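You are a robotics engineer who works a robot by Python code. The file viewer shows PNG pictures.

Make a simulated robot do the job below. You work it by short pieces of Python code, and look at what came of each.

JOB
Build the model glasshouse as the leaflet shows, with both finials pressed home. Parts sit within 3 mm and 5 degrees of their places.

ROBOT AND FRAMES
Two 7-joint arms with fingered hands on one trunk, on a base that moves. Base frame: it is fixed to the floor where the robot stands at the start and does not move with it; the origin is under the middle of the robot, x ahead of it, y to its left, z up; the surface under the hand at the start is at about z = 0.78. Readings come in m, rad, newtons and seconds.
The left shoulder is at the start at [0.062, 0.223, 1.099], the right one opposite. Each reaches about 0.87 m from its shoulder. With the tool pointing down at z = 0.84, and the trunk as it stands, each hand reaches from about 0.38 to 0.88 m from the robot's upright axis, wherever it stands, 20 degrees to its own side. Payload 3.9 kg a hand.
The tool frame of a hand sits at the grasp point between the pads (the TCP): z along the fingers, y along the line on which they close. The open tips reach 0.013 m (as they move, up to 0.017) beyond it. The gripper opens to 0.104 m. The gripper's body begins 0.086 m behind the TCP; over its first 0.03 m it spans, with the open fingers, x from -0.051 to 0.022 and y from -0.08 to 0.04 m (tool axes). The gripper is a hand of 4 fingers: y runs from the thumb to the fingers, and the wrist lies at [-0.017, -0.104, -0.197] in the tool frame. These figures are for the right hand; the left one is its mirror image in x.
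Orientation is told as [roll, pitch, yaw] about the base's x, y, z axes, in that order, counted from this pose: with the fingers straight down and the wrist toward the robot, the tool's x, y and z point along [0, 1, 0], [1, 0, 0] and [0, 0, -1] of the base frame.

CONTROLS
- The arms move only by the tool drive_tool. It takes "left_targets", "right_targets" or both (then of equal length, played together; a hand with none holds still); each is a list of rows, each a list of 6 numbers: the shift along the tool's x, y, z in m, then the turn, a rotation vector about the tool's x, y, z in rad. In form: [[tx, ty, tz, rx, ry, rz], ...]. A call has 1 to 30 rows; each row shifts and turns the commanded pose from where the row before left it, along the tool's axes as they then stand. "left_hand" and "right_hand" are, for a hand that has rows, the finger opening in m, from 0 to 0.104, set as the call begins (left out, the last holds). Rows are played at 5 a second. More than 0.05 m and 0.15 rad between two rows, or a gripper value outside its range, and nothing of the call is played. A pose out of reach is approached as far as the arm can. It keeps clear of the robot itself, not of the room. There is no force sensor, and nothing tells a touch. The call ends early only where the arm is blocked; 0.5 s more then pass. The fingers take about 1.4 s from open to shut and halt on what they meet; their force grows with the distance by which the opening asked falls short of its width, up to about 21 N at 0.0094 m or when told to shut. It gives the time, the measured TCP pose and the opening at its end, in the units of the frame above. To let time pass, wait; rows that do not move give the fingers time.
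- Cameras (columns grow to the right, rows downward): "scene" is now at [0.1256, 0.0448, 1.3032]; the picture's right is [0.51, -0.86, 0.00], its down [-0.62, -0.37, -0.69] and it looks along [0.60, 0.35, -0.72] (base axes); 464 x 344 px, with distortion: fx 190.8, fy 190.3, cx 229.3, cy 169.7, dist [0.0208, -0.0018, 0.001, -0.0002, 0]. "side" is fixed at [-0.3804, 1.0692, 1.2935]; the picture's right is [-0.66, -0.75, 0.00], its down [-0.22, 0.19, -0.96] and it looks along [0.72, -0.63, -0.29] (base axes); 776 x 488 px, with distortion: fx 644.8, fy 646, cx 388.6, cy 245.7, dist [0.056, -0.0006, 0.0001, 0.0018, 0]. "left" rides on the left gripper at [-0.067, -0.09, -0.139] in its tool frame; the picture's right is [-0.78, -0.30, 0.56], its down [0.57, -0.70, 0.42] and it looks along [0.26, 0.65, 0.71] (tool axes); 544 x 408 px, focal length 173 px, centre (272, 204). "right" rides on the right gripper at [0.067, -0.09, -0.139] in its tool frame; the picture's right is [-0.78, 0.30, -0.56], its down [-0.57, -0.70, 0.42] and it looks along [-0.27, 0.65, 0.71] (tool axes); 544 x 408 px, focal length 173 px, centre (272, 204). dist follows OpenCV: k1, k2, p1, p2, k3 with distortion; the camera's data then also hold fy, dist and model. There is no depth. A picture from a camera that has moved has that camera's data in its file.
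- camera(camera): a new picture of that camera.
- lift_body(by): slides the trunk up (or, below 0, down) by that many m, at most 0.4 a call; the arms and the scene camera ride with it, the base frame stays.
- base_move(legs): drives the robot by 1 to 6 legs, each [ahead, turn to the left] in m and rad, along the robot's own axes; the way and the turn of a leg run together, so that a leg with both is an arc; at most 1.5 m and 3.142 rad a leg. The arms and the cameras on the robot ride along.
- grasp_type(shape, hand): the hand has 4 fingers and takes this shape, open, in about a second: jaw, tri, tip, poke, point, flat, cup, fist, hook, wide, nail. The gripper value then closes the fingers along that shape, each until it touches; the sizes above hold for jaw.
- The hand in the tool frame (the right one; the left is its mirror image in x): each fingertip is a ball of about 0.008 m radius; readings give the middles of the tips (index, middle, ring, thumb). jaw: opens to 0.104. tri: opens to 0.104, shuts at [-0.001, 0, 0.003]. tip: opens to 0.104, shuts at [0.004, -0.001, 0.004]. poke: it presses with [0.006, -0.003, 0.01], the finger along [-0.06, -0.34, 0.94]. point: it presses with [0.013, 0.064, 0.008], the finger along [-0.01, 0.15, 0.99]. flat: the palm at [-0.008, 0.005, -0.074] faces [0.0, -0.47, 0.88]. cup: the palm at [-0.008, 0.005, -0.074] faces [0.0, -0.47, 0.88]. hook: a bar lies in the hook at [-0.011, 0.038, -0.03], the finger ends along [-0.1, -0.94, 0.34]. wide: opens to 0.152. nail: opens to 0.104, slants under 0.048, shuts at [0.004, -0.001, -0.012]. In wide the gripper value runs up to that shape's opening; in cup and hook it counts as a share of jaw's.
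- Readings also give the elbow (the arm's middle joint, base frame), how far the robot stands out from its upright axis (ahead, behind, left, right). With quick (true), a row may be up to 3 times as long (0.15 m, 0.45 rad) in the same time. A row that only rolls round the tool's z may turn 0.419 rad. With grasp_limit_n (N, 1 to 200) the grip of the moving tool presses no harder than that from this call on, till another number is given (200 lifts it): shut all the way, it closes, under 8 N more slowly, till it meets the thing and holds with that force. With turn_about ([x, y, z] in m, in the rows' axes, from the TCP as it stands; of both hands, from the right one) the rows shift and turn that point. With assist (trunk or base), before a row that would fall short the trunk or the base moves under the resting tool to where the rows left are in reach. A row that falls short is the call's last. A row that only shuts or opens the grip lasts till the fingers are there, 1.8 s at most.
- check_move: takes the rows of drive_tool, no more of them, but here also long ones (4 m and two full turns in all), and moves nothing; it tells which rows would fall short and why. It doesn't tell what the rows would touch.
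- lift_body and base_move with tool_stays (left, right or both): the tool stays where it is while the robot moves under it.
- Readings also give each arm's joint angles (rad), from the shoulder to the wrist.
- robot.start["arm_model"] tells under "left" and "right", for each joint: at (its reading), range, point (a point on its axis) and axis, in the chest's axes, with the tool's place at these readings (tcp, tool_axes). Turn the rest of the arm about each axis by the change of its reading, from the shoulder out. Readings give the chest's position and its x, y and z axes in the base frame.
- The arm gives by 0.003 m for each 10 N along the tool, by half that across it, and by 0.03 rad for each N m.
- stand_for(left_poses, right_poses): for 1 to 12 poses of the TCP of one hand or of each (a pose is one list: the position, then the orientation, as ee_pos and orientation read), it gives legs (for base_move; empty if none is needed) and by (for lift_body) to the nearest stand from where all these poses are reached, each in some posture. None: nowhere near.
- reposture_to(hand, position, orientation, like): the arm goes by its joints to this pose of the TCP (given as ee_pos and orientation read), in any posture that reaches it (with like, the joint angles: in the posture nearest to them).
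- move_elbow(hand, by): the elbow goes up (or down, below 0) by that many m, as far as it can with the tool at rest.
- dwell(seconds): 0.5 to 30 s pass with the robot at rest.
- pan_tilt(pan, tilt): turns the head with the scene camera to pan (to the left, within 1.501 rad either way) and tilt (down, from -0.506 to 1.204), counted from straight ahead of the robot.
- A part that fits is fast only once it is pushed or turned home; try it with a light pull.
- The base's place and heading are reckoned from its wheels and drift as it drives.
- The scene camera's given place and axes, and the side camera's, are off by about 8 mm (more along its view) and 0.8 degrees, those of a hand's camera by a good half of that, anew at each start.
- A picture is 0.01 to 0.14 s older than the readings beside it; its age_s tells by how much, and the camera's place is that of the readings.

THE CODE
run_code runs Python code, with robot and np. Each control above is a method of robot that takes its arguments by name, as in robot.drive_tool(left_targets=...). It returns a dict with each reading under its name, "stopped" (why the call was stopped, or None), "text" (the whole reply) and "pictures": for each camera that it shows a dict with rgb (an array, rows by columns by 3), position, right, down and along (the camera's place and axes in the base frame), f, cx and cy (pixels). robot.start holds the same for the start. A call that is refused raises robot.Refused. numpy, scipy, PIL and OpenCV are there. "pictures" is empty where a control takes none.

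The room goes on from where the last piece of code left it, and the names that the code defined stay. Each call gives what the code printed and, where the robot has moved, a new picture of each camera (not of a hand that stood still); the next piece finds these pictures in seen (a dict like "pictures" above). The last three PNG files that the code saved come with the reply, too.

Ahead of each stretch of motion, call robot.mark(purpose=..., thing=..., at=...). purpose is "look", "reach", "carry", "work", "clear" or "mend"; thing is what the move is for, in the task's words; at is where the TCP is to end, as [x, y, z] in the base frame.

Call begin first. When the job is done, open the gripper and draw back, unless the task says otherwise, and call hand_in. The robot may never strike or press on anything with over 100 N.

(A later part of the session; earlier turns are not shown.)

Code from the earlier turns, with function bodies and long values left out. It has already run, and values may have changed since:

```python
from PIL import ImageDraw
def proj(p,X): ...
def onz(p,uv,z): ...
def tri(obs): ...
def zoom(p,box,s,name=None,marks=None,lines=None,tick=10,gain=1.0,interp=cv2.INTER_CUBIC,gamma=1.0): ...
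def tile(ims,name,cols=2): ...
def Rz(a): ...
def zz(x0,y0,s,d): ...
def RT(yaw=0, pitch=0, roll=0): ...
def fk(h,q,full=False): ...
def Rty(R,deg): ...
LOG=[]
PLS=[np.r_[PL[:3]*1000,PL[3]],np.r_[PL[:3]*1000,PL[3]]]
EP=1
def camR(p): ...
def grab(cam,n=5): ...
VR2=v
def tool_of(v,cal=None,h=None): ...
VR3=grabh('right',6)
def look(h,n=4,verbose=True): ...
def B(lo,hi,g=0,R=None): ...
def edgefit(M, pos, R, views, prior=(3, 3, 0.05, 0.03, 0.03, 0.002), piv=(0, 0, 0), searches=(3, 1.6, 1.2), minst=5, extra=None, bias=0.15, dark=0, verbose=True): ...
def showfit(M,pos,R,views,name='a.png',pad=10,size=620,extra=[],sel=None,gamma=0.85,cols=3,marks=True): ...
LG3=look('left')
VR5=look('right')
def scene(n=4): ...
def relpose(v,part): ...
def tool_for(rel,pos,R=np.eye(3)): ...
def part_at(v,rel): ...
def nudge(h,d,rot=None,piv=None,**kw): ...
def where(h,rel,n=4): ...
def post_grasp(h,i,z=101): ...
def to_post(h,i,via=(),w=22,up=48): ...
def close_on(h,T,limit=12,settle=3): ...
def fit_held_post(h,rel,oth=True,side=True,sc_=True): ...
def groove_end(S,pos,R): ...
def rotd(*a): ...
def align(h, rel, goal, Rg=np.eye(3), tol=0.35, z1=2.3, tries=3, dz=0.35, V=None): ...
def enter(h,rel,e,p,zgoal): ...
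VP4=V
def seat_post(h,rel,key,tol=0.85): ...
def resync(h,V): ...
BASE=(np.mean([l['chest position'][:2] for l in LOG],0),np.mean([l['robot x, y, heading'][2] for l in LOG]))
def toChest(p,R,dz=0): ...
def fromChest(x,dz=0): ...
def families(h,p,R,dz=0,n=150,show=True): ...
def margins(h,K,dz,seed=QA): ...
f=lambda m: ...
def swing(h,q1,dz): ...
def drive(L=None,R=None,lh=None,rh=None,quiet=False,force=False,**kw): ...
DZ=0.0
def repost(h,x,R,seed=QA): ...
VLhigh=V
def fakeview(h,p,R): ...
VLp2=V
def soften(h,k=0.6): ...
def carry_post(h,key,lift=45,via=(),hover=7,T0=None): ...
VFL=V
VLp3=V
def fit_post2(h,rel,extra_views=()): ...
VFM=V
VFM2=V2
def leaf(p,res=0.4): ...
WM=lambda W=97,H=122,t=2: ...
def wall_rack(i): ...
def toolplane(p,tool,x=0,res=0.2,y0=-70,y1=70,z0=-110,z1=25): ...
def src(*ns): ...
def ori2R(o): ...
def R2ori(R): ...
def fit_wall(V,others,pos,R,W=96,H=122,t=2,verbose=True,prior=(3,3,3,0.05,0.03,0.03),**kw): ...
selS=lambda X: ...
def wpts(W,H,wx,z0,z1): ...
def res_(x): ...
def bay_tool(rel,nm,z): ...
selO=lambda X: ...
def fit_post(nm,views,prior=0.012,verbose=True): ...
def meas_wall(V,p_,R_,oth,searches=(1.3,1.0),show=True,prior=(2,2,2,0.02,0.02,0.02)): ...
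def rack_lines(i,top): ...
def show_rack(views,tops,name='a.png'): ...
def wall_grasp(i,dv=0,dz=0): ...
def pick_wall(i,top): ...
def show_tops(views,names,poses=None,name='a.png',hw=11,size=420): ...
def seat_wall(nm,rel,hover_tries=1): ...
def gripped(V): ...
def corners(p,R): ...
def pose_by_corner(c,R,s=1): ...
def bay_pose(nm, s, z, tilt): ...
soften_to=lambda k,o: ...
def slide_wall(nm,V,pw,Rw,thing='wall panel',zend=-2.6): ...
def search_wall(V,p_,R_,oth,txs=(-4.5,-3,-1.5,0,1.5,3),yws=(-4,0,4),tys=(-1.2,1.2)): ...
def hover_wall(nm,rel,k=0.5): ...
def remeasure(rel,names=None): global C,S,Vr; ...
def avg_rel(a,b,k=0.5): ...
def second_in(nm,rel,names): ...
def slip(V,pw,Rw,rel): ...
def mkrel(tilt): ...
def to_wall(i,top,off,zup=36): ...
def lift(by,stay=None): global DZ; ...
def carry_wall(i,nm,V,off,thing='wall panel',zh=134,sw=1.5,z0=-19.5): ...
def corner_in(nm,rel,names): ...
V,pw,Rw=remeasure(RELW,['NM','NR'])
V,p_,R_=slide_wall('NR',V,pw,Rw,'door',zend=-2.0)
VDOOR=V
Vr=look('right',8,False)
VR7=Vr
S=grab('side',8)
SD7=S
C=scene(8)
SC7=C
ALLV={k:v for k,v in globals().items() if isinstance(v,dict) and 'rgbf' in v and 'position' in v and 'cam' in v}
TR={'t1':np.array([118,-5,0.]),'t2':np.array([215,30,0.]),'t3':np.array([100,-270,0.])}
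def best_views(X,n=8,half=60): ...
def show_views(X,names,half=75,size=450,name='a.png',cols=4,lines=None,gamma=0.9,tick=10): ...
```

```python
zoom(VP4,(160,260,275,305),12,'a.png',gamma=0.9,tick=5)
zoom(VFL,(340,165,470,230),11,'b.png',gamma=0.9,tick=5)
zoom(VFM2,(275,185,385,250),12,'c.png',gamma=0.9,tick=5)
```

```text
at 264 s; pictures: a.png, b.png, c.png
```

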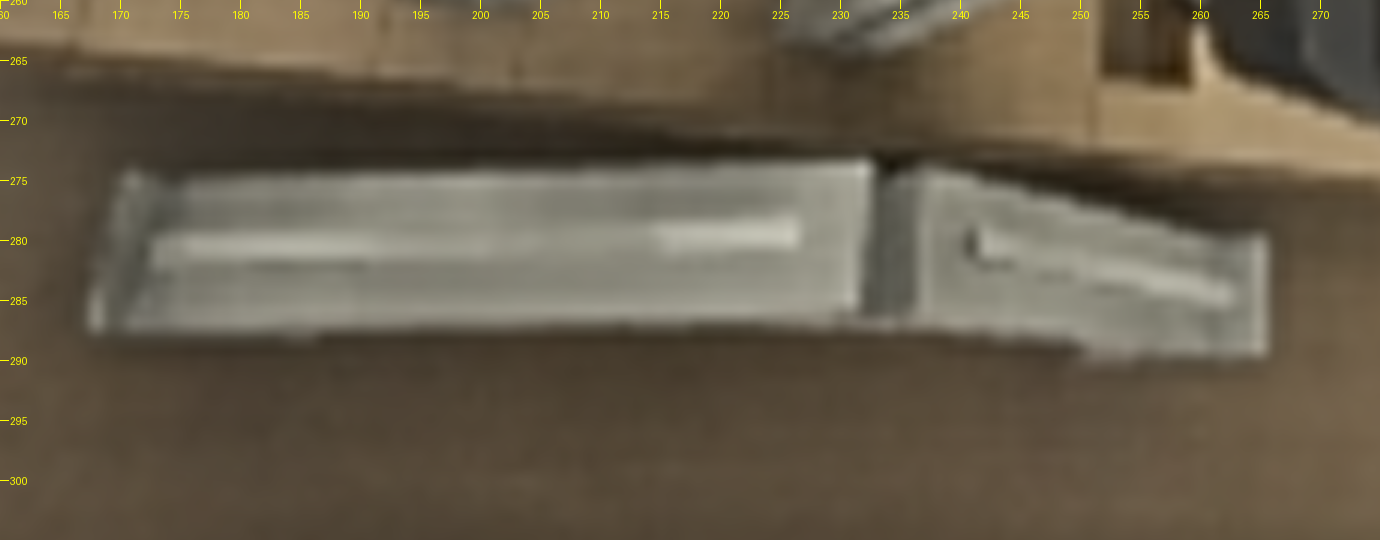

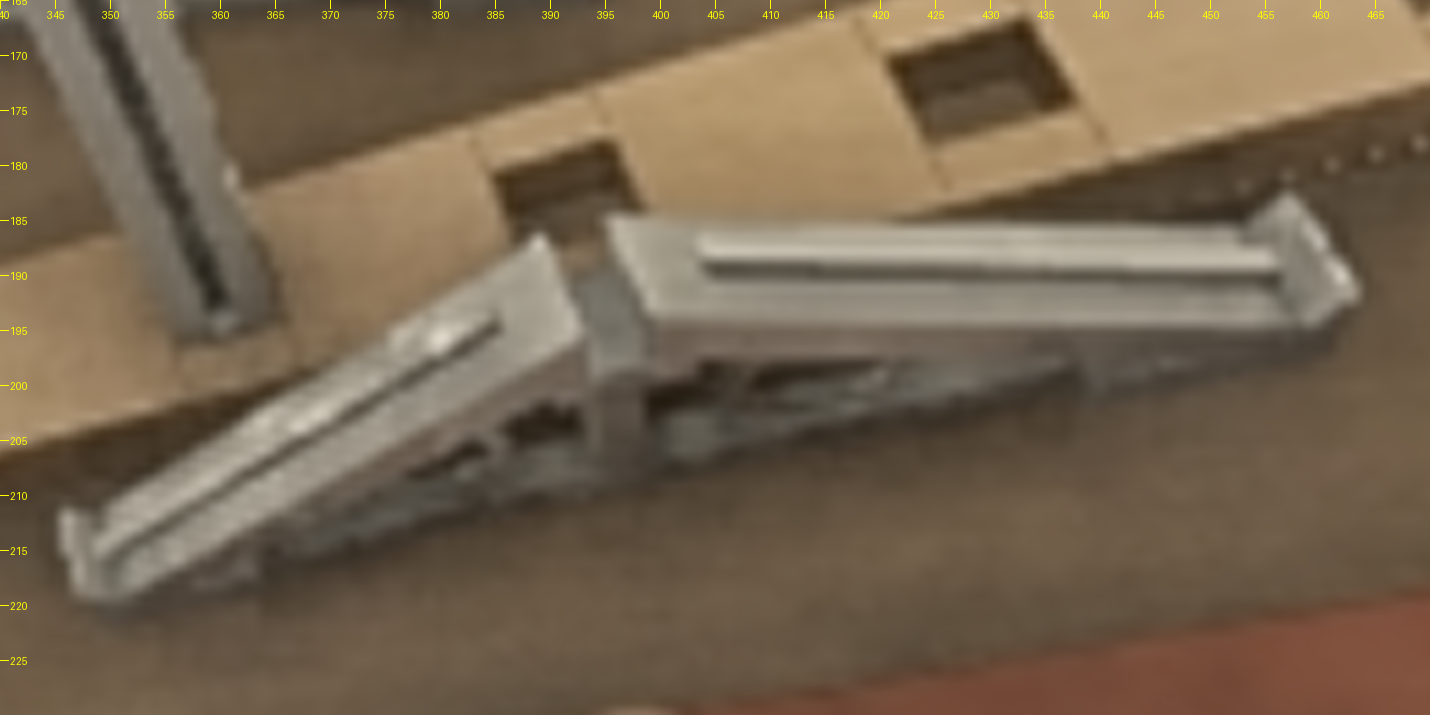

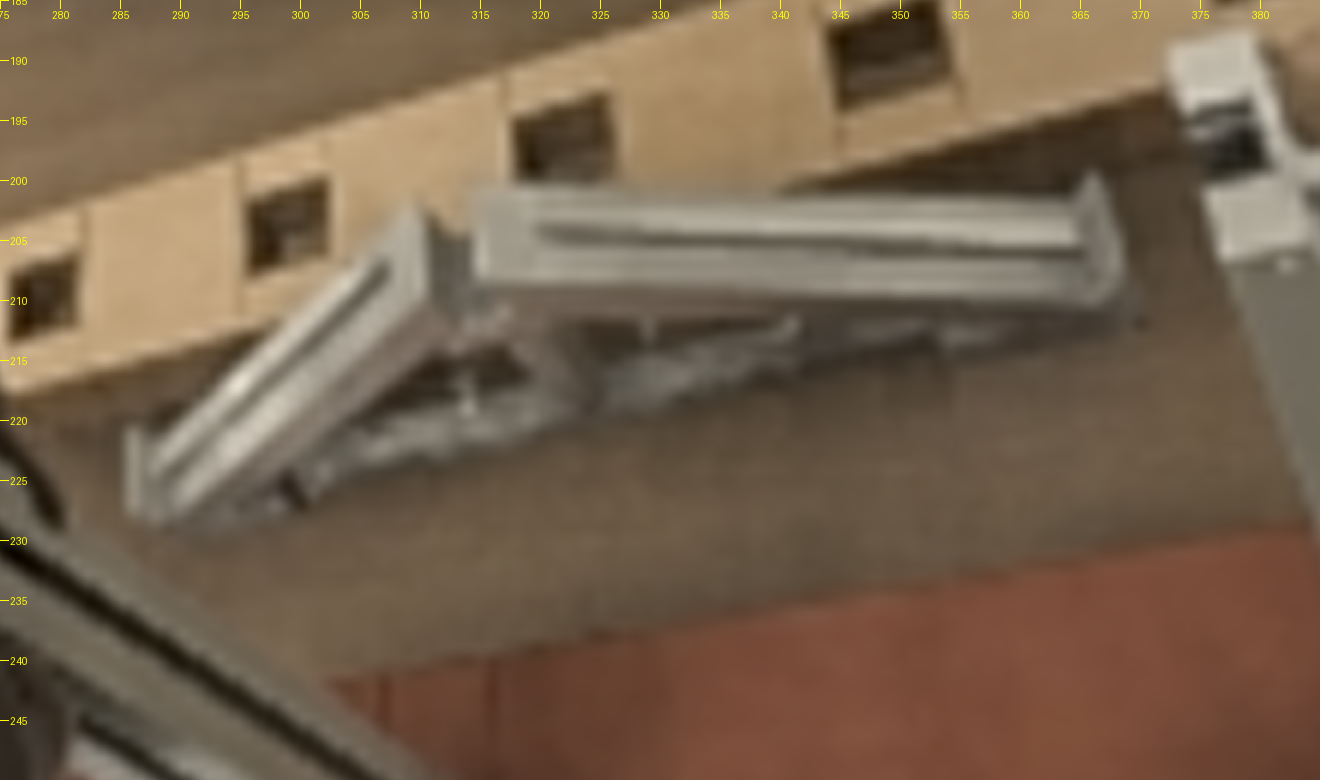

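```python
o1=zz(90,195,11,{'aLn':(697,468),'aLf':(806,348),'aRn':(767,505),'aRf':(868,385),'lLn':(40,243),'lLf':(168,135),'lRn':(1262,866),'lRf':(1328,758),'fLin':(278,397),'eLn':(100,282),'eLf':(205,178),'ribL':(682,368),'ribR':(885,478)})
o2=zz(160,260,12,{'aLn':(860,312),'aLf':(873,158),'aRn':(917,320),'aRf':(922,166),'lLn':(88,333),'lLf':(125,170),'lRn':(1268,356),'lRf':(1268,235),'fLin':(320,340),'ribL':(800,232),'ribR':(980,240)})
o3=zz(340,165,11,{'aLn':(585,333),'aLf':(541,232),'aRn':(652,318),'aRf':(606,215),'lLn':(75,590),'lLf':(60,510),'lRn':(1362,295),'lRf':(1292,193),'fLin':(258,590),'fRin':(1088,402),'eRn':(1290,326),'eRf':(1243,222),'ribL':(495,312),'ribR':(698,245),'fRout':(1337,348)})
o4=zz(275,185,12,{'aLn':(428,292),'aLf':(418,205),'aRn':(480,283),'aRf':(474,195),'lLn':(128,512),'lLf':(126,425),'lRn':(1124,275),'lRf':(1096,172),'fLin':(305,510),'eRn':(1085,297),'eRf':(1060,198),'fRout':(1148,322)})
TP={}
for k_ in sorted(set(o1)|set(o2)|set(o3)|set(o4)):
    ob=[(v_,o[k_]) for v_,o in((VR3,o1),(VP4,o2),(VFL,o3),(VFM2,o4)) if k_ in o]
    if len(ob)>1: X,e_=tri(ob); TP[k_]=X; print(k_,np.round(X,1),np.abs(e_).max())
c_=np.mean([TP[k] for k in('aLn','aLf','aRn','aRf')],0); ex=(TP['lLn']+TP['lLf']-TP['lRn']-TP['lRf']); ex[2]=0; ex/=np.linalg.norm(ex); yaw_=np.degrees(np.arctan2(ex[1],ex[0])); print(c_,yaw_)
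for k_,X in TP.items(): print(k_,np.round((X-np.r_[c_[:2],0])@rotd(0,0,yaw_),1))
```

```text
aLf [129.  -14.3  29.7] 0.8
aLn [114.7 -14.6  30.3] 0.2
aRf [129.3 -20.9  28. ] 0.8
aRn [114.6 -21.2  29.7] 0.3
eRf [128.6 -80.8  -8.1] 0.0
eRn [116.2 -80.4 -11.3] 0.1
fLin [113.8  27.5 -18.5] 0.6
fRout [116.  -85.6 -20.1] 0.1
lLf [127.8  50.4  -6.6] 0.3
lLn [113.3  49.9  -6. ] 0.6
lRf [129.9 -85.6  -6.6] 0.5
lRn [115.5 -85.5  -6.2] 0.3
ribL [121.7  -7.5  29.1] 0.4
ribR [122.4 -27.8  29.3] 0.3
[121.8792 -17.7499  29.4221] 90.91544685748381
aLf [ 3.3 -7.1 29.7]
aLn [ 3.2  7.2 30.3]
aRf [-3.2 -7.4 28. ]
aRn [-3.3  7.4 29.7]
eRf [-63.1  -5.7  -8.1]
eRn [-62.6   6.7 -11.3]
fLin [ 45.4   7.3 -18.5]
fRout [-67.8   6.9 -20.1]
lLf [68.1 -7.  -6.6]
lLn [67.8  7.5 -6. ]
lRf [-68.   -6.9  -6.6]
lRn [-67.6   7.4  -6.2]
ribL [10.3  0.  29.1]
ribR [-10.1  -0.4  29.3]
at 264 s; pictures: none, as the robot has not moved
```

```python
def truss_model(pr=None):
    w,za,ang,s,xe,hl,tr,zs,wt,ht,xf,hf,xo=pr if pr is not None else TPR
    a=np.radians(ang); M=[]; g=0
    for sg in(1,-1):
        d=np.array([sg*np.cos(a),0,-np.sin(a)]); n=np.array([sg*np.sin(a),0,np.cos(a)]); Rb=np.c_[d,np.cross(n,d),n]
        top=np.array([sg*s,0,za]); L=(xe-s)/np.cos(a); l0=tr*np.tan(a)
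        box=lambda l1,l2,h1,h2,hw,g:(top+d*(l1+l2)/2+n*(h1+h2)/2,np.array([(l2-l1)/2,hw,(h2-h1)/2]),Rb,g)
        M+=[box(l0,L+1.5,-tr,0,w,g),box(0,l0+1,-1.0,0,w,g),box(L,L+1.6,-2,hl,w,g+1),box(8,L,0,2.6,1.3,g+2)]
        M.append(B([min(sg*s,sg*(s+3.5)),-w,zs-3],[max(sg*s,sg*(s+3.5)),w,za-3.5*np.tan(a)],g+3))
        M.append(B([min(sg*xf,sg*xo),-w,0],[max(sg*xf,sg*xo),w,hf],g+4)); g+=5
    M+=[B([-s,-w,zs-3],[s,w,zs],10),B([-xf,-wt,0],[xf,wt,ht],11),B([-2,-wt*0.8,ht],[2,wt*0.8,zs-3],12)]
    return M
TPR=np.array([7,51.5,33.5,3.1,63.5,6.3,7,43,4,6,45.4,8,67.5])
TM=truss_model()
t1=(np.array([121.9,-17.8,-22.]),rotd(0,0,90.9))
vs1=[(v_,None) for v_ in(VR3,VP4,VFL,VFM2,VLp2,VR7,VLhigh,VFM)]
t1=edgefit(TM,*t1,vs1,prior=(2,2,2,0.005,0.005,0.03),searches=(2,1.3,1.0))
showfit(TM,*t1,vs1,'a.png',size=620,cols=3,pad=4)
```

```text
fit [122.2  -17.54 -23.11] rot deg [ 0.29 -0.09 91.04] sd [0.04 0.04 0.09] [0.09 0.07 0.03] [('right', 143, 0.24, -0.23), ('right', 120, 0.18, -0.04), ('left', 163, 0.22, -0.01), ('left', 117, 0.25, -0.01), ('left', 171, 0.15, -0.25), ('right', 38, 0.29, -0.09), ('left', 145, 0.13, -0.08), ('left', 108, 0.34, -0.12)]
at 264 s; pictures: a.png
```

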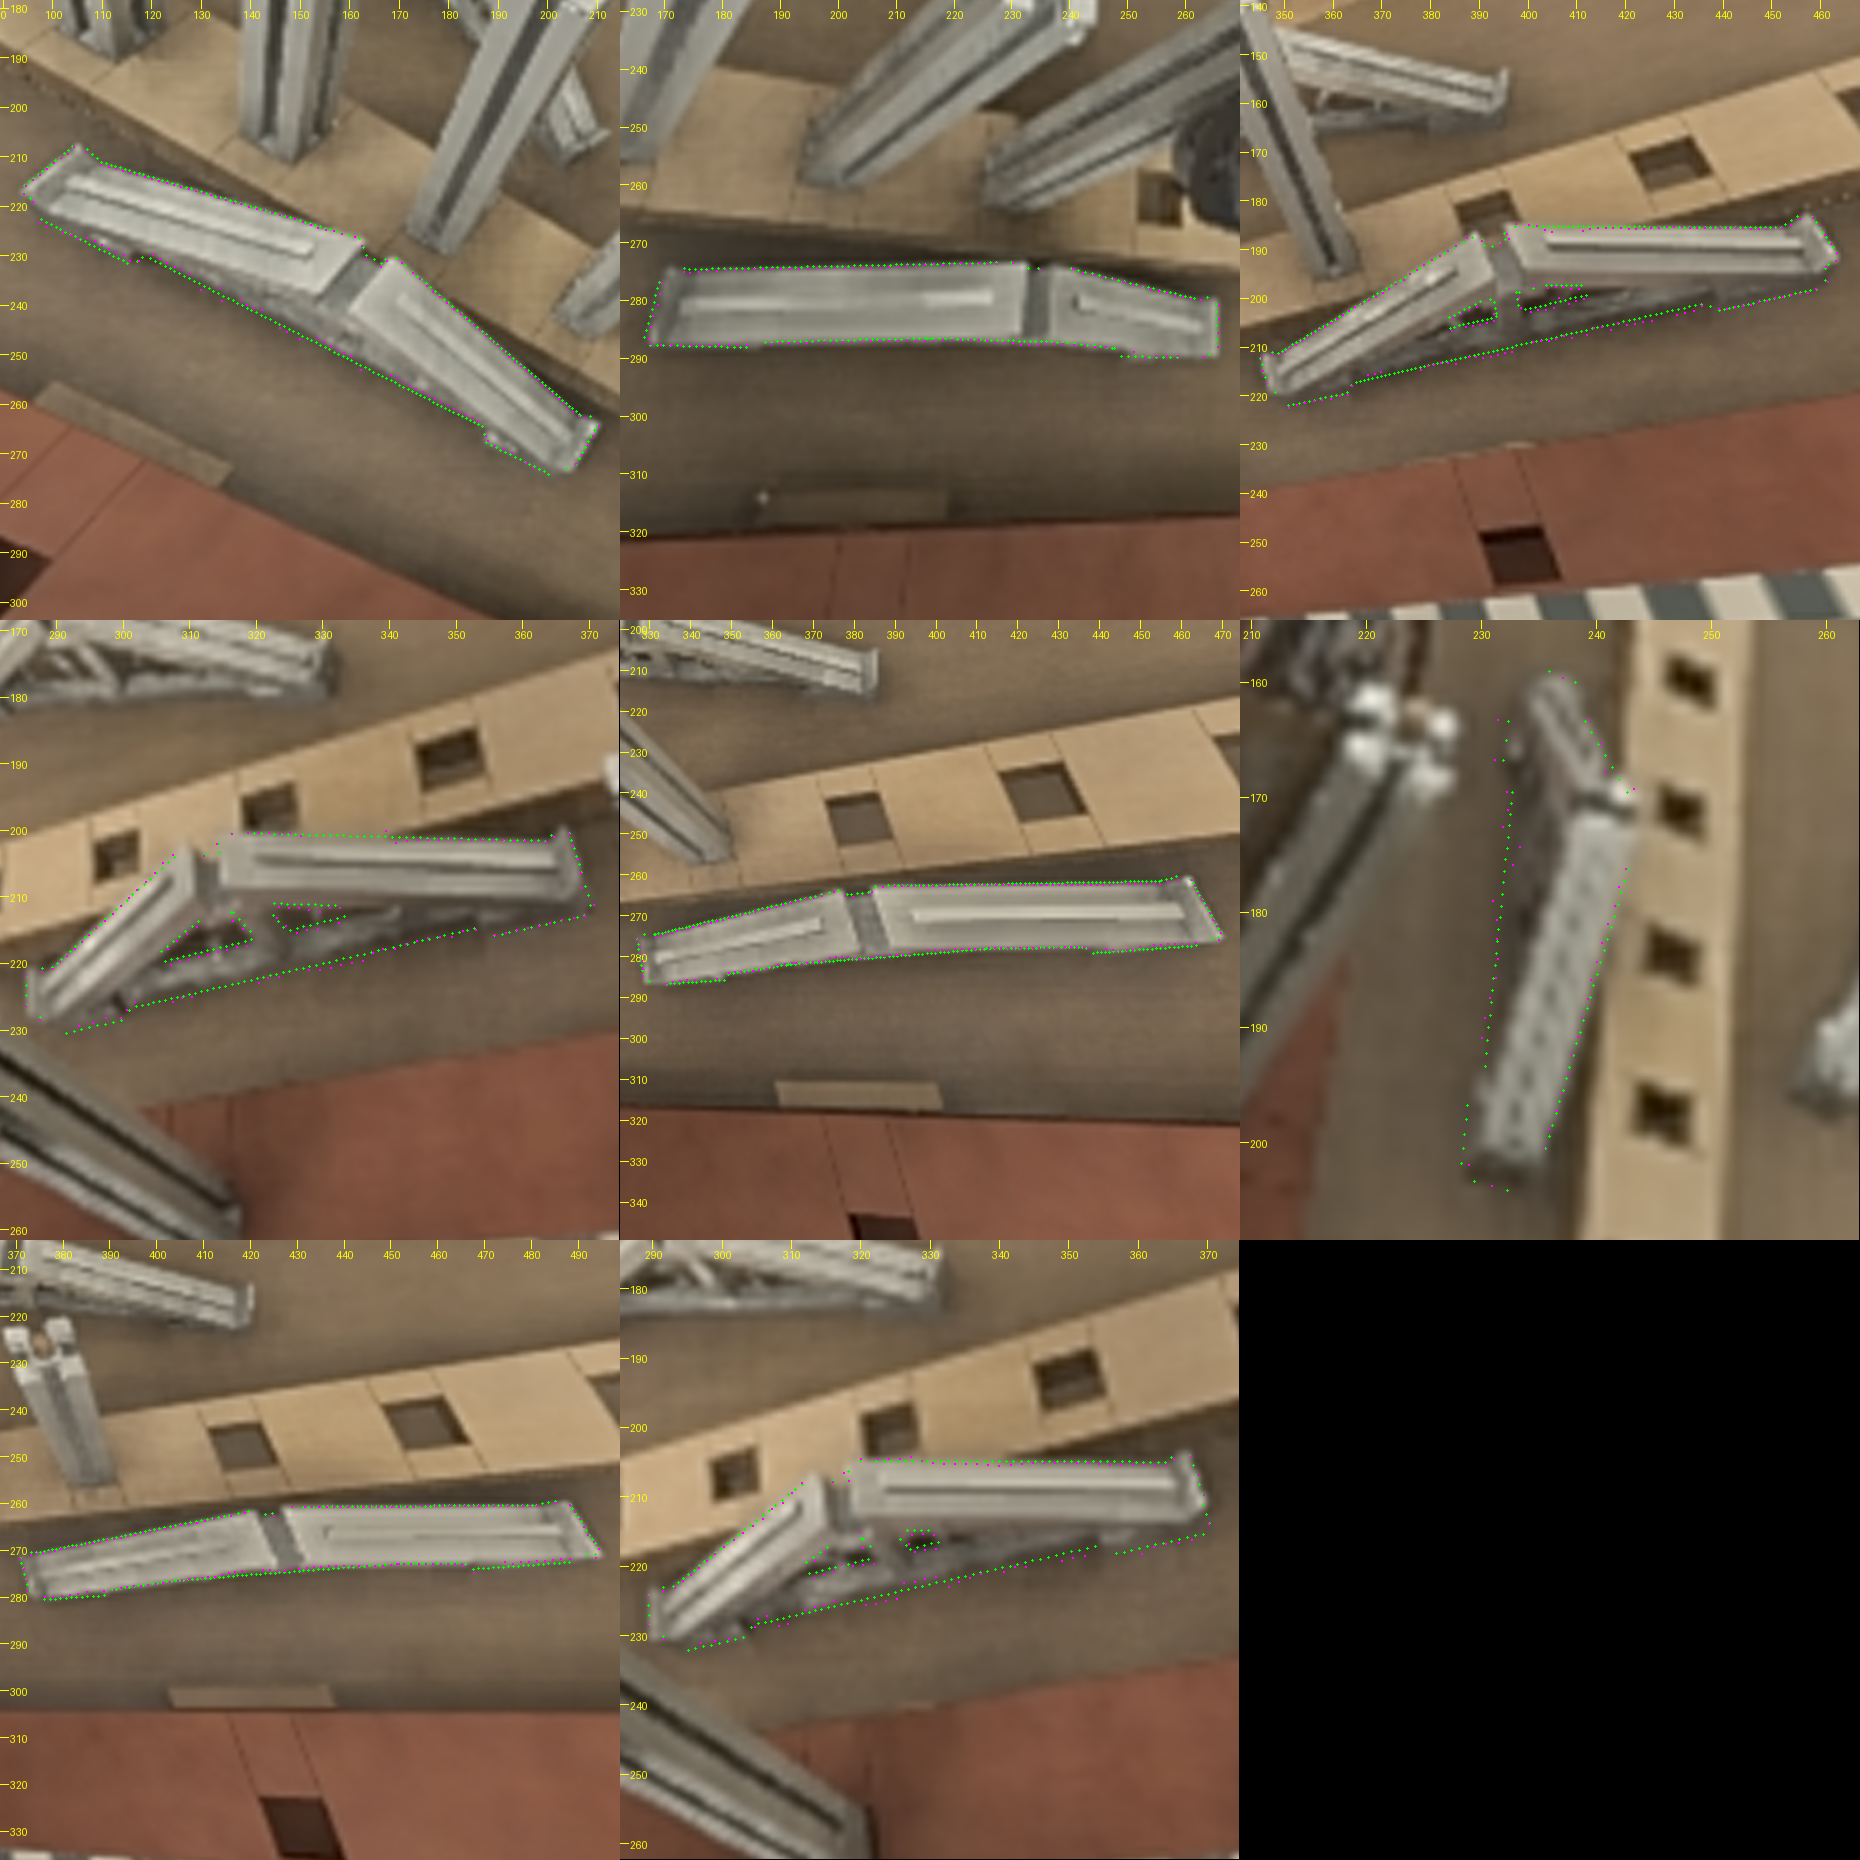

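```python
def init_truss(apex_obs,end_obs):
    a=tri(apex_obs)[0]; e=[onz(v_,uv,-7)[0] for v_,uv in end_obs]; d=e[0]-e[1]; print(np.round(a,1),np.round(e,1),np.linalg.norm(d))
    return np.r_[(e[0][:2]+e[1][:2])/2*0.5+a[:2]*0.5,-23.],rotd(0,0,np.degrees(np.arctan2(d[1],d[0])))
t2=init_truss([(VFM2,(288.3,165.5)),(VLhigh,(369.5,206.5)),(VR7,(273.5,172.3))],[(VFM2,(272.5,176.5)),(VFM2,(329.7,172))])
t3=init_truss([(VR3,(322,338.5)),(VR7,(224.5,279.5))],[(VR7,(248.3,286)),(VR7,(177,277.5))])
vs2=[(v_,None) for v_ in(VFM,VFM2,VLhigh,VLp3,VR7,SD7)]; vs3=[(v_,None) for v_ in(VR3,VR2,VR7,VDOOR,LG3,VR5)]
for it in range(2):
    t2=edgefit(TM,*t2,vs2,prior=(3,3,0.5,0.003,0.003,0.05),searches=(3,2,1.3,1.0) if it==0 else (1.3,1.0))
showfit(TM,*t2,vs2,'a.png',size=620,cols=3,pad=4)
for it in range(2):
    t3=edgefit(TM,*t3,vs3,prior=(3,3,0.5,0.003,0.003,0.05),searches=(3,2,1.3,1.0) if it==0 else (1.3,1.0))
showfit(TM,*t3,vs3,'b.png',size=620,cols=3,pad=4)
```

```text
[222.1  23.6  30. ] [[251.7  88.7  -7. ]
 [204.2 -40.6  -7. ]] 137.68161224913652
[ 107.  -265.9   28.6] [[ 174.  -271.6   -7. ]
 [  39.3 -262.6   -7. ]] 134.98264097205154
fit [225.77  22.96 -23.5 ] rot deg [ 0.19 -0.11 69.46] sd [0.08 0.09 0.1 ] [0.12 0.13 0.1 ] [('left', 80, 0.4, -0.2), ('left', 84, 0.36, -0.07), ('left', 95, 0.19, -0.12), ('left', 87, 0.14, -0.28), ('right', 32, 0.11, -0.15), ('side', 122, 0.24, 0.11)]
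fit [225.76  23.03 -23.54] rot deg [ 0.31 -0.19 69.53] sd [0.08 0.09 0.1 ] [0.12 0.13 0.1 ] [('left', 81, 0.35, -0.17), ('left', 85, 0.35, -0.06), ('left', 96, 0.18, -0.11), ('left', 86, 0.14, -0.28), ('right', 31, 0.1, -0.16), ('side', 122, 0.25, 0.11)]
fit [ 106.96 -266.21  -22.56] rot deg [ 0.43 -0.01 -3.79] sd [0.05 0.06 0.07] [0.11 0.08 0.06] [('right', 178, 0.44, -0.16), ('right', 148, 0.29, 0.07), ('right', 86, 0.18, -0.09), ('left', 70, 0.34, 0.15), ('left', 132, 0.4, 0.0), ('right', 172, 0.36, -0.09)]
fit [ 107.11 -265.88  -23.14] rot deg [ 0.99 -0.02 -3.68] sd [0.05 0.06 0.07] [0.1  0.08 0.07] [('right', 195, 0.37, 0.07), ('right', 146, 0.18, 0.18), ('right', 84, 0.18, -0.06), ('left', 70, 0.23, 0.34), ('left', 125, 0.43, -0.16), ('right', 180, 0.24, 0.17)]
at 264 s; pictures: a.png, b.png
```

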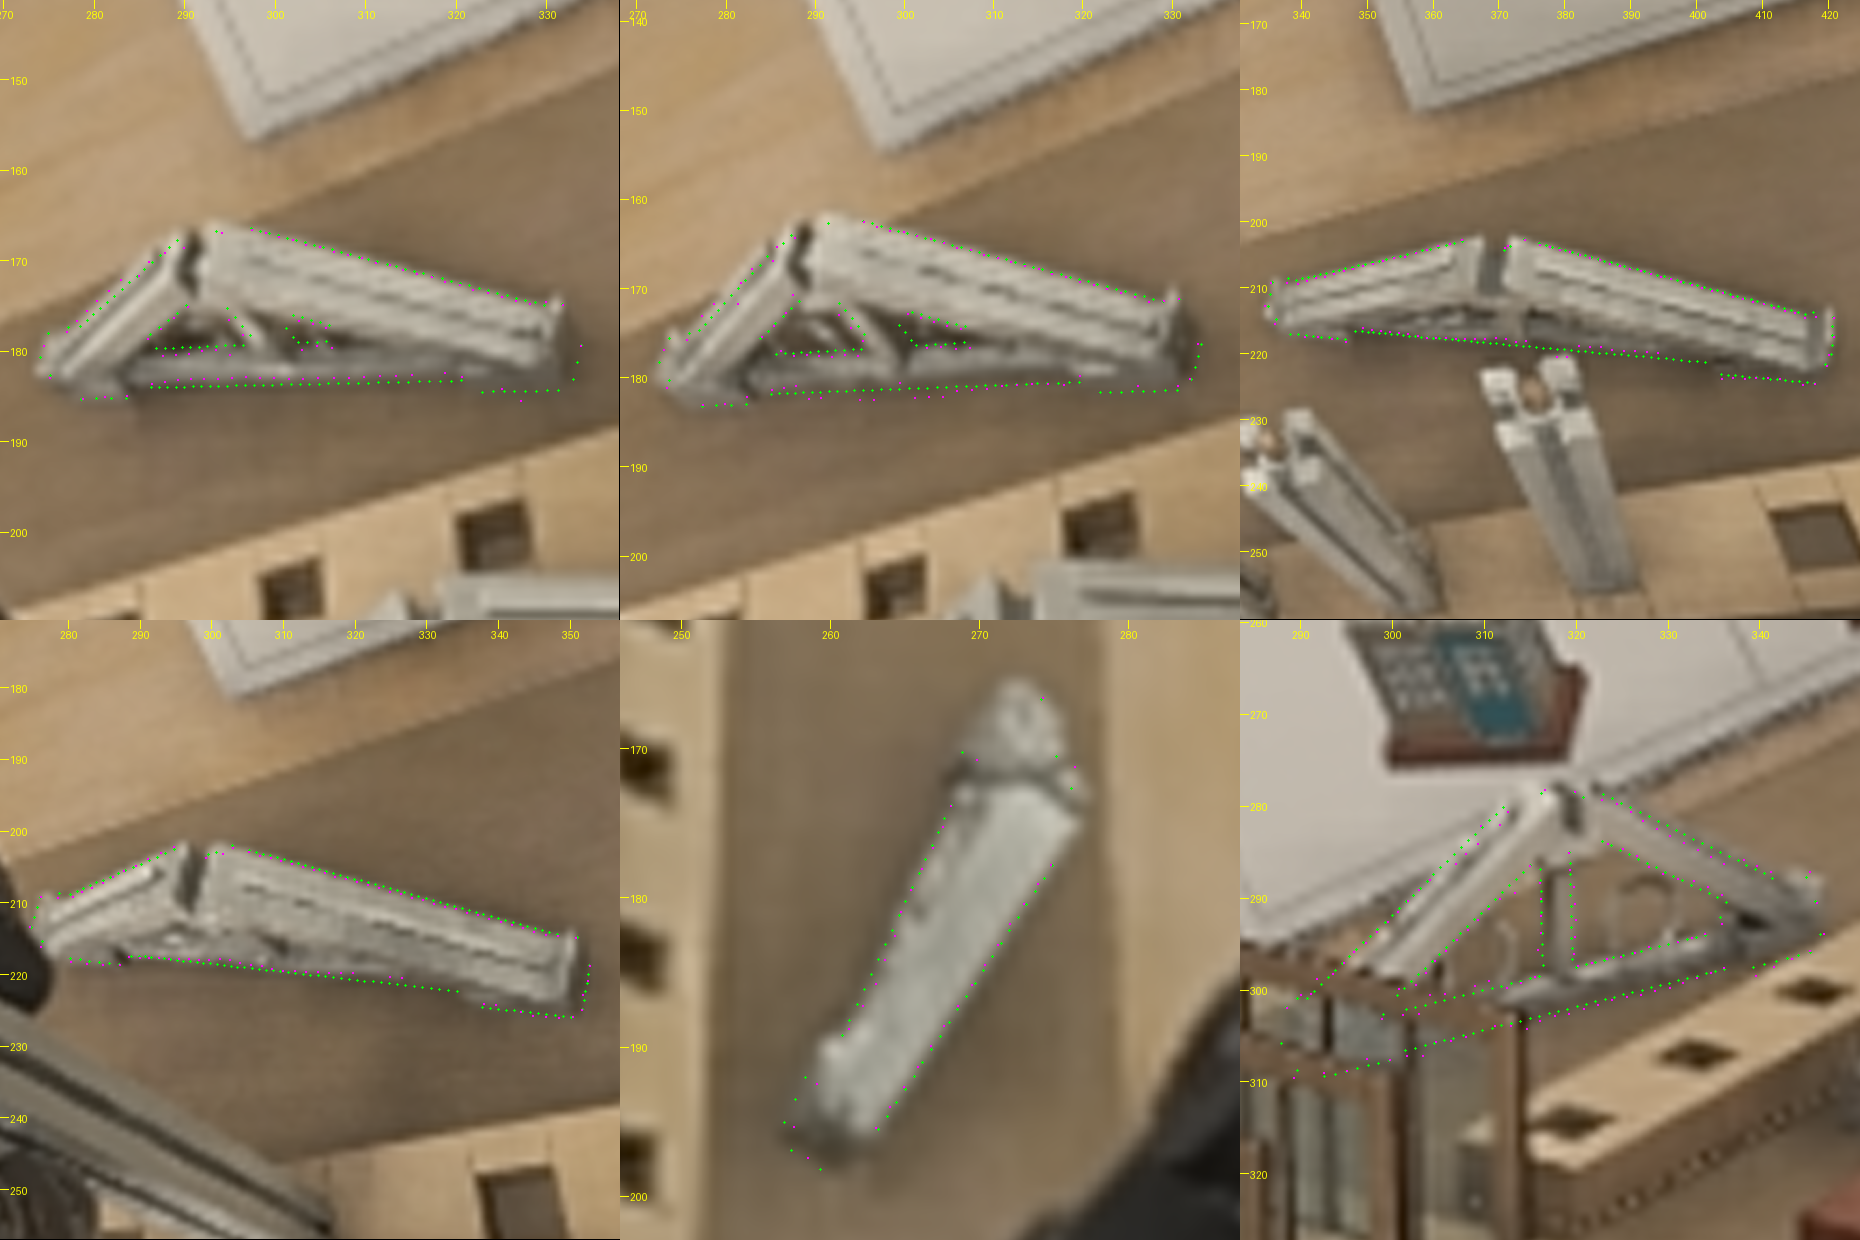

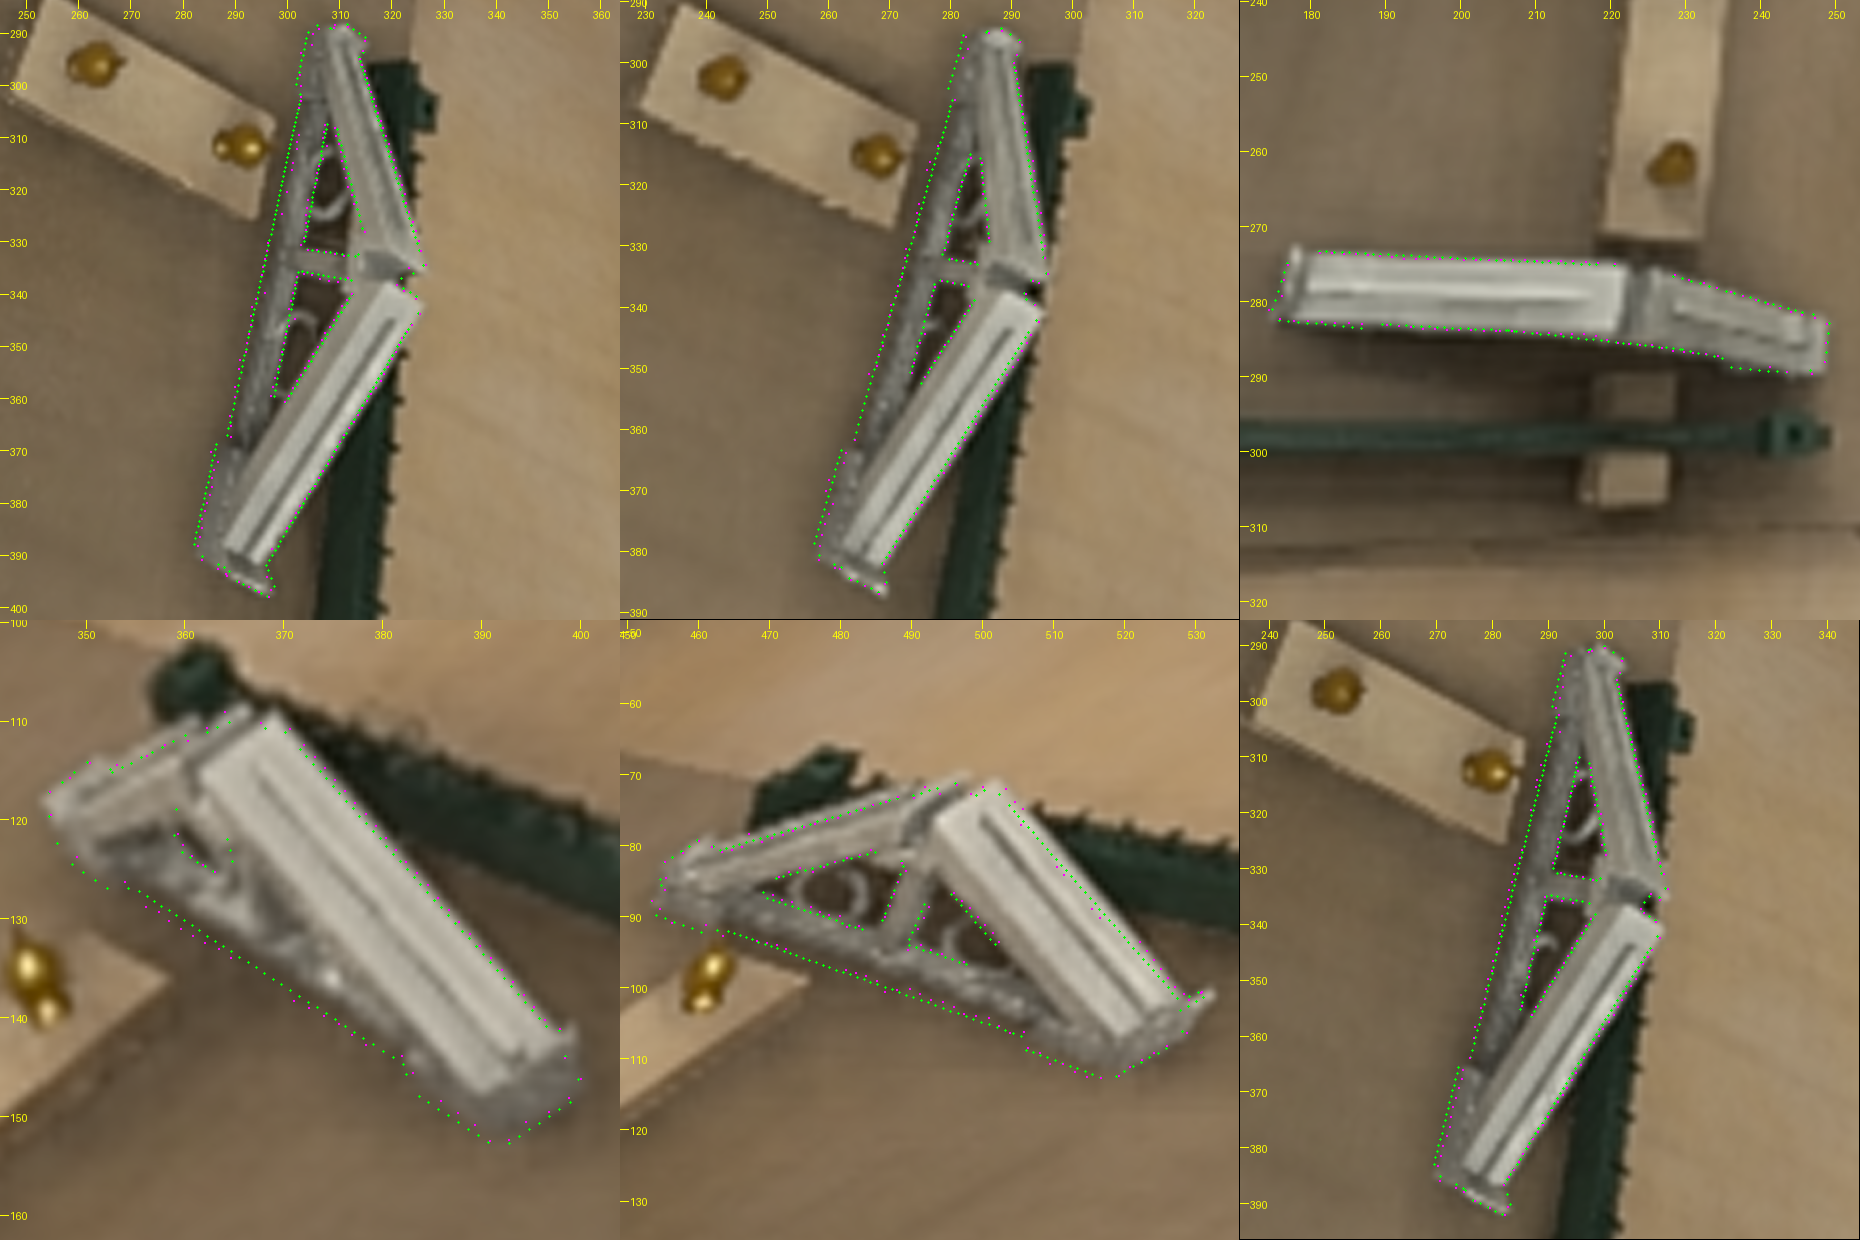

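```python
TRS={'t1':(np.array([122.2,-17.5,-22.8]),rotd(0,0,91.0)),'t2':(np.array([225.8,23.0,-22.8]),rotd(0,0,69.5)),'t3':(np.array([107.0,-266.1,-22.8]),rotd(0,0,-3.7))}
print(np.round(RT(0,10),3))
KR_={'t3':([107,-266,23],RT(86.3)),'p3':([0,-104.6,172],RT(90)),'t1':([122,-17.5,23],RT(1,12)),'t1up':([122,-17.5,190],RT(1,6)),'p1':([0,0,172],RT(90)),'t2':([226,23,23],RT(-20.5)),'p2':([0,104.8,172],RT(90)),'rg':([70,-300,10],RT(90)),'rp':([0,0,185],RT(0)),'fin':([124,-200,5],RT(45)),'fR':([0,-105,205],RT(45)),'fL':([0,105,205],RT(45))}
KL_={'t1':([122,-17.5,23],RT(1,12)),'t2':([226,23,23],RT(-20.5)),'p2':([0,104.8,172],RT(-90)),'p1':([0,0,172],RT(-90)),'pane0':([165,175,47],RT(-90)),'pane3':([165,289,47],RT(-90)),'pane0t':([135,175,47],Rty(RT(-90),20)),'pane3t':([135,289,47],Rty(RT(-90),20)),'pn':([-15,52,185],RT(0,25)),'pf':([15,52,185],RT(0,-25)),'pnr':([-15,-52,185],RT(0,25)),'pfr':([15,-52,185],RT(0,-25))}
for h_,K in(('right',KR_),('left',KL_)):
    print(h_,list(K))
    for dz in(-0.08,0,0.06,0.12,0.2,0.27): print(dz,np.round(margins(h_,K,dz)[0],2))
T_=tool_of(VDOOR)
tile([toolplane(SD7,T_,x=0,res=0.3,y0=-150,y1=70,z0=-230,z1=25),toolplane(VR7,T_,x=0,res=0.3,y0=-150,y1=70,z0=-230,z1=25)],'a.png',2)
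```

```text
[[ 0.     0.985 -0.174]
 [ 1.     0.     0.   ]
 [ 0.    -0.174 -0.985]]
right ['t3', 'p3', 't1', 't1up', 'p1', 't2', 'p2', 'rg', 'rp', 'fin', 'fR', 'fL']
-0.08 [ 0.64  0.69  0.7   0.67  0.75 -1.    0.68  0.64  0.66  1.    0.63  0.83]
0 [ 0.73  0.81  0.63  0.76  0.87 -1.    0.69  0.73  0.71  1.06  0.53  0.83]
0.06 [ 0.77  0.83  0.55  0.78  0.95 -1.    0.68  0.77  0.71  1.15  0.5   0.8 ]
0.12 [ 0.73  0.84  0.4   0.75  0.97 -1.    0.64  0.8   0.72  1.09  0.51  0.76]
0.2 [-1.    0.91 -1.    0.67  0.9  -1.    0.55  0.5   0.73  0.89  0.57  0.69]
0.27 [-1.    1.03 -1.    0.55  0.8  -1.    0.42 -1.    0.75 -1.    0.68  0.61]
left ['t1', 't2', 'p2', 'p1', 'pane0', 'pane3', 'pane0t', 'pane3t', 'pn', 'pf', 'pnr', 'pfr']
-0.08 [ 0.82  0.96  0.49  0.6  -1.   -1.    0.74  0.53  0.52  0.14  0.54  0.24]
0 [ 0.9   0.89  0.61  0.73 -1.   -1.    0.83  0.6   0.61  0.13  0.64  0.24]
0.06 [ 0.96  0.76  0.7   0.77 -1.   -1.    0.88  0.56  0.56  0.18  0.66  0.29]
0.12 [ 1.    0.36  0.78  0.78 -1.   -1.    0.91 -1.    0.56  0.26  0.65  0.37]
0.2 [ 0.83 -1.    0.87  0.85 -1.   -1.    0.51 -1.    0.61  0.43  0.7   0.54]
0.27 [ 0.42 -1.    0.93  0.96 -1.   -1.   -1.   -1.    0.71  0.62  0.8   0.72]
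at 264 s; pictures: a.png
```

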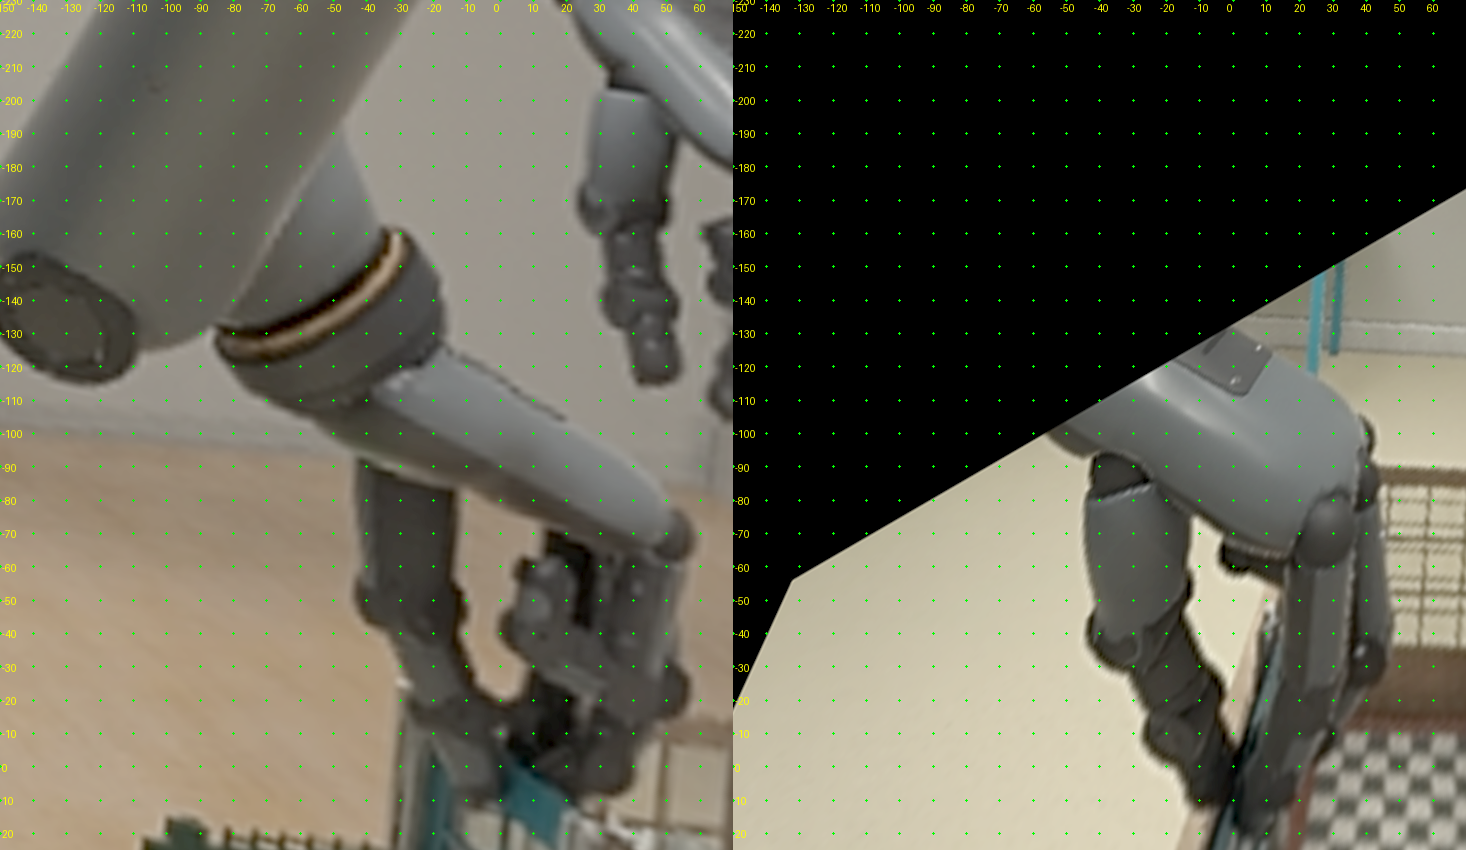

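```python
def arm_spheres(h,q,dz):
    p,R,pts,axs=fk(h,np.array(q,float),True); Bz=Rz(PLS[EP][3]).T@Rz(BASE[1])
    Pt=np.array([fromChest(x,dz) for x in pts]); Ax=axs@Bz.T; tp=fromChest(p,dz); tR=Bz@R
    seg=lambda a,b,r1,r2,n=8:[(a+(b-a)*t,r1+(r2-r1)*t) for t in np.linspace(0,1,n)]
    sx=1 if h=='right' else -1
    out={'upper':seg(Pt[1],Pt[3],60,55),'fore':seg(Pt[3],Pt[4],55,45,4)+seg(Pt[4],Pt[5],45,36,10),'j6':seg(Pt[5]-Ax[5]*22,Pt[5]+Ax[5]*22,36,36,3),'wrist':seg(Pt[5],Pt[6],36,36,3)+seg(Pt[6],tp+tR@[-15*sx,-50,-130],36,35,5),
         'cam':[(tp+tR@[67*sx,-90,-139],20)]}
    return out,Pt,tp,tR
sp,Pt,tp_,tR_=arm_spheres('left',LOG[-1]['left_joint angles'],DZ)
print(np.round(Pt),tp_, LOG[-1]['trunk travel left (down, up)'])
def draw_spheres(view,sps,box,s):
    im=zoom(view,box,s,gamma=0.7,tick=50); d=ImageDraw.Draw(im)
    for sp in sps:
        for k,L in sp.items():
            for c,r_ in L:
                q=(proj(view,c)[0]-box[:2])*s; rr=r_*view['f']/np.linalg.norm(c-view['position'])*s
                d.ellipse([q[0]-rr,q[1]-rr,q[0]+rr,q[1]+rr],outline=(0,255,0))
    return im
sp2=arm_spheres('right',LOG[-1]['right_joint angles'],DZ)[0]
tile([draw_spheres(SD7,[sp,sp2],(380,0,700,280),3),draw_spheres(SC7,[sp,sp2],(100,60,464,300),2.7)],'a.png',2)
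```

```text
[[-497.   48.  555.]
 [-477.  113.  572.]
 [-398.  148.  571.]
 [-206.  216.  545.]
 [-187.  152.  453.]
 [-170.  -37.  307.]
 [-134.  -38.  265.]] [-53.4735 -55.5377 117.1146] [-0.82, 0.12]
at 264 s; pictures: a.png
```

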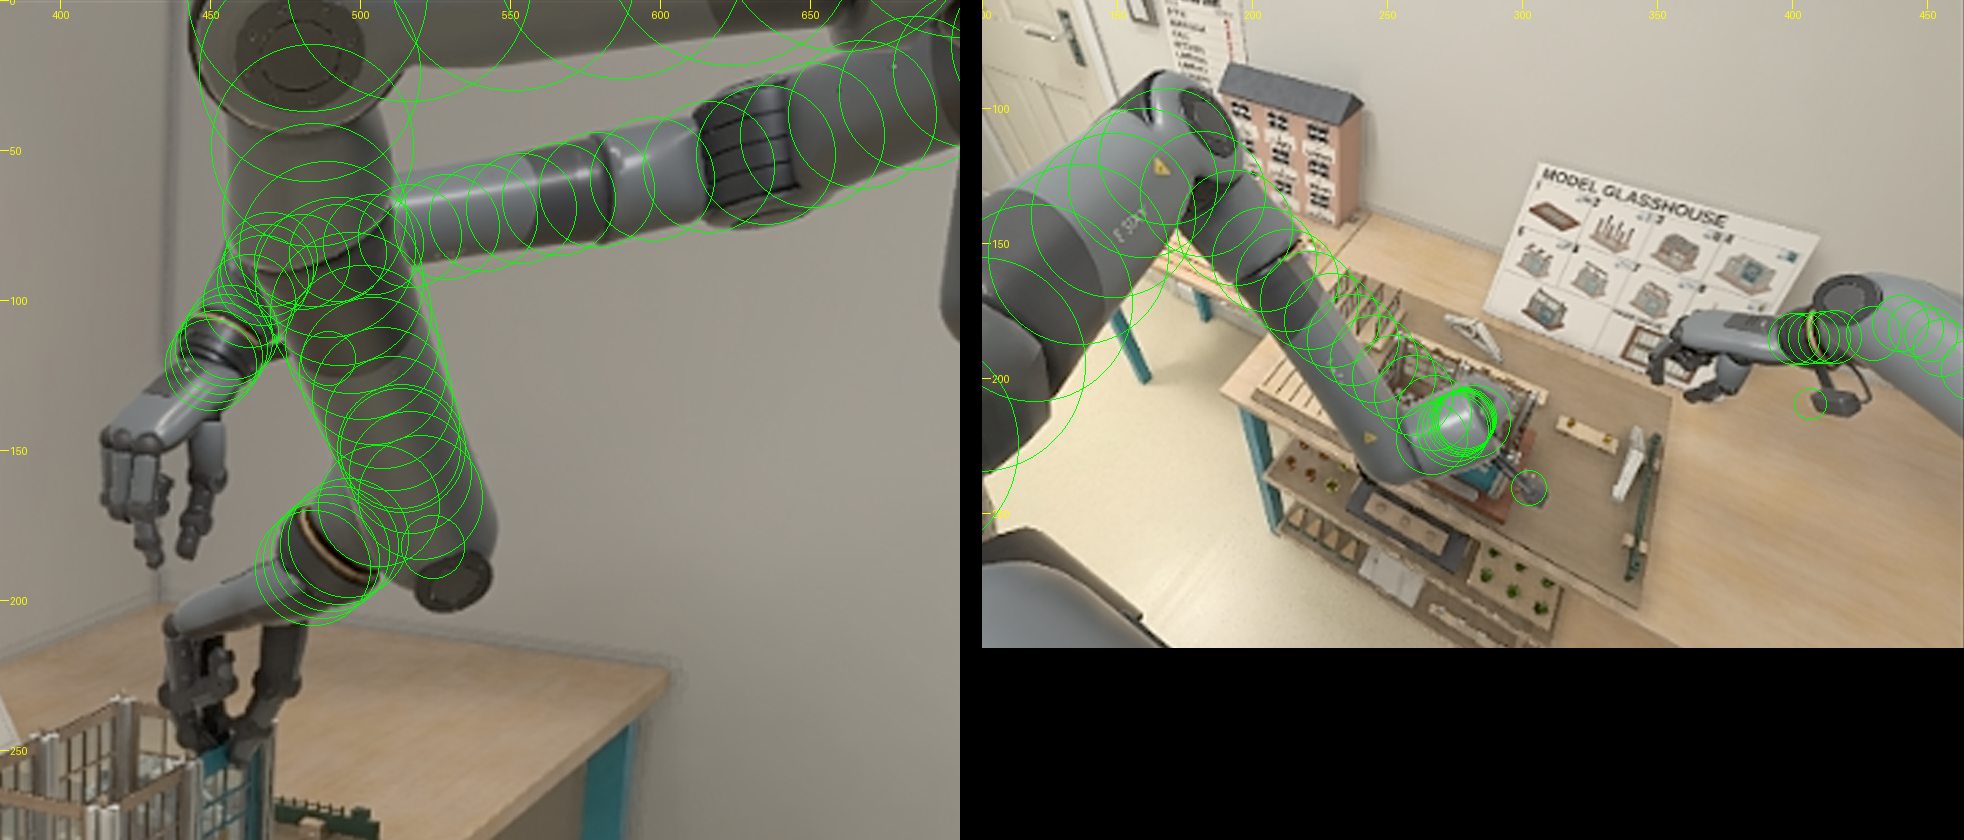

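```python
p_,R_,pts,axs=fk('left',np.array(LOG[-1]['left_joint angles']),True); Bz=Rz(PLS[EP][3]).T@Rz(BASE[1]); Ax=axs@Bz.T
print(np.round(Ax,2))
for k_ in(-90,-70,-50,50,70,90): print(k_,np.round(proj(SD7,Pt[5]+k_*Ax[5])[0]),np.round(proj(SC7,Pt[5]+k_*Ax[5])[0]))
p_,R_,pts,axs=fk('right',np.array(LOG[-1]['right_joint angles']),True); Ptr=np.array([fromChest(x,DZ) for x in pts]); Axr=axs@Bz.T
for k_ in(-90,-70,-50,0,50,70,90): print(k_,np.round(proj(SD7,Ptr[5]+k_*Axr[5])[0]),np.round(proj(SC7,Ptr[5]+k_*Axr[5])[0]))
```

```text
[[-0.   -0.96 -0.3 ]
 [ 0.14 -0.29  0.95]
 [-0.91 -0.41  0.01]
 [-0.34  0.74 -0.58]
 [ 0.08  0.64  0.76]
 [-0.56  0.66 -0.5 ]
 [-0.65  0.02  0.76]]
-90 [504. 126.] [308. 205.]
-70 [507. 133.] [301. 209.]
-50 [510. 140.] [293. 212.]
50 [524. 177.] [257. 227.]
70 [528. 185.] [250. 230.]
90 [531. 193.] [244. 232.]
-90 [475.  75.] [421. 172.]
-70 [473.  78.] [427. 175.]
-50 [472.  82.] [433. 177.]
0 [469.  90.] [446. 182.]
50 [466.  98.] [459. 187.]
70 [465. 101.] [463. 189.]
90 [464. 104.] [468. 190.]
at 264 s; pictures: none, as the robot has not moved
```

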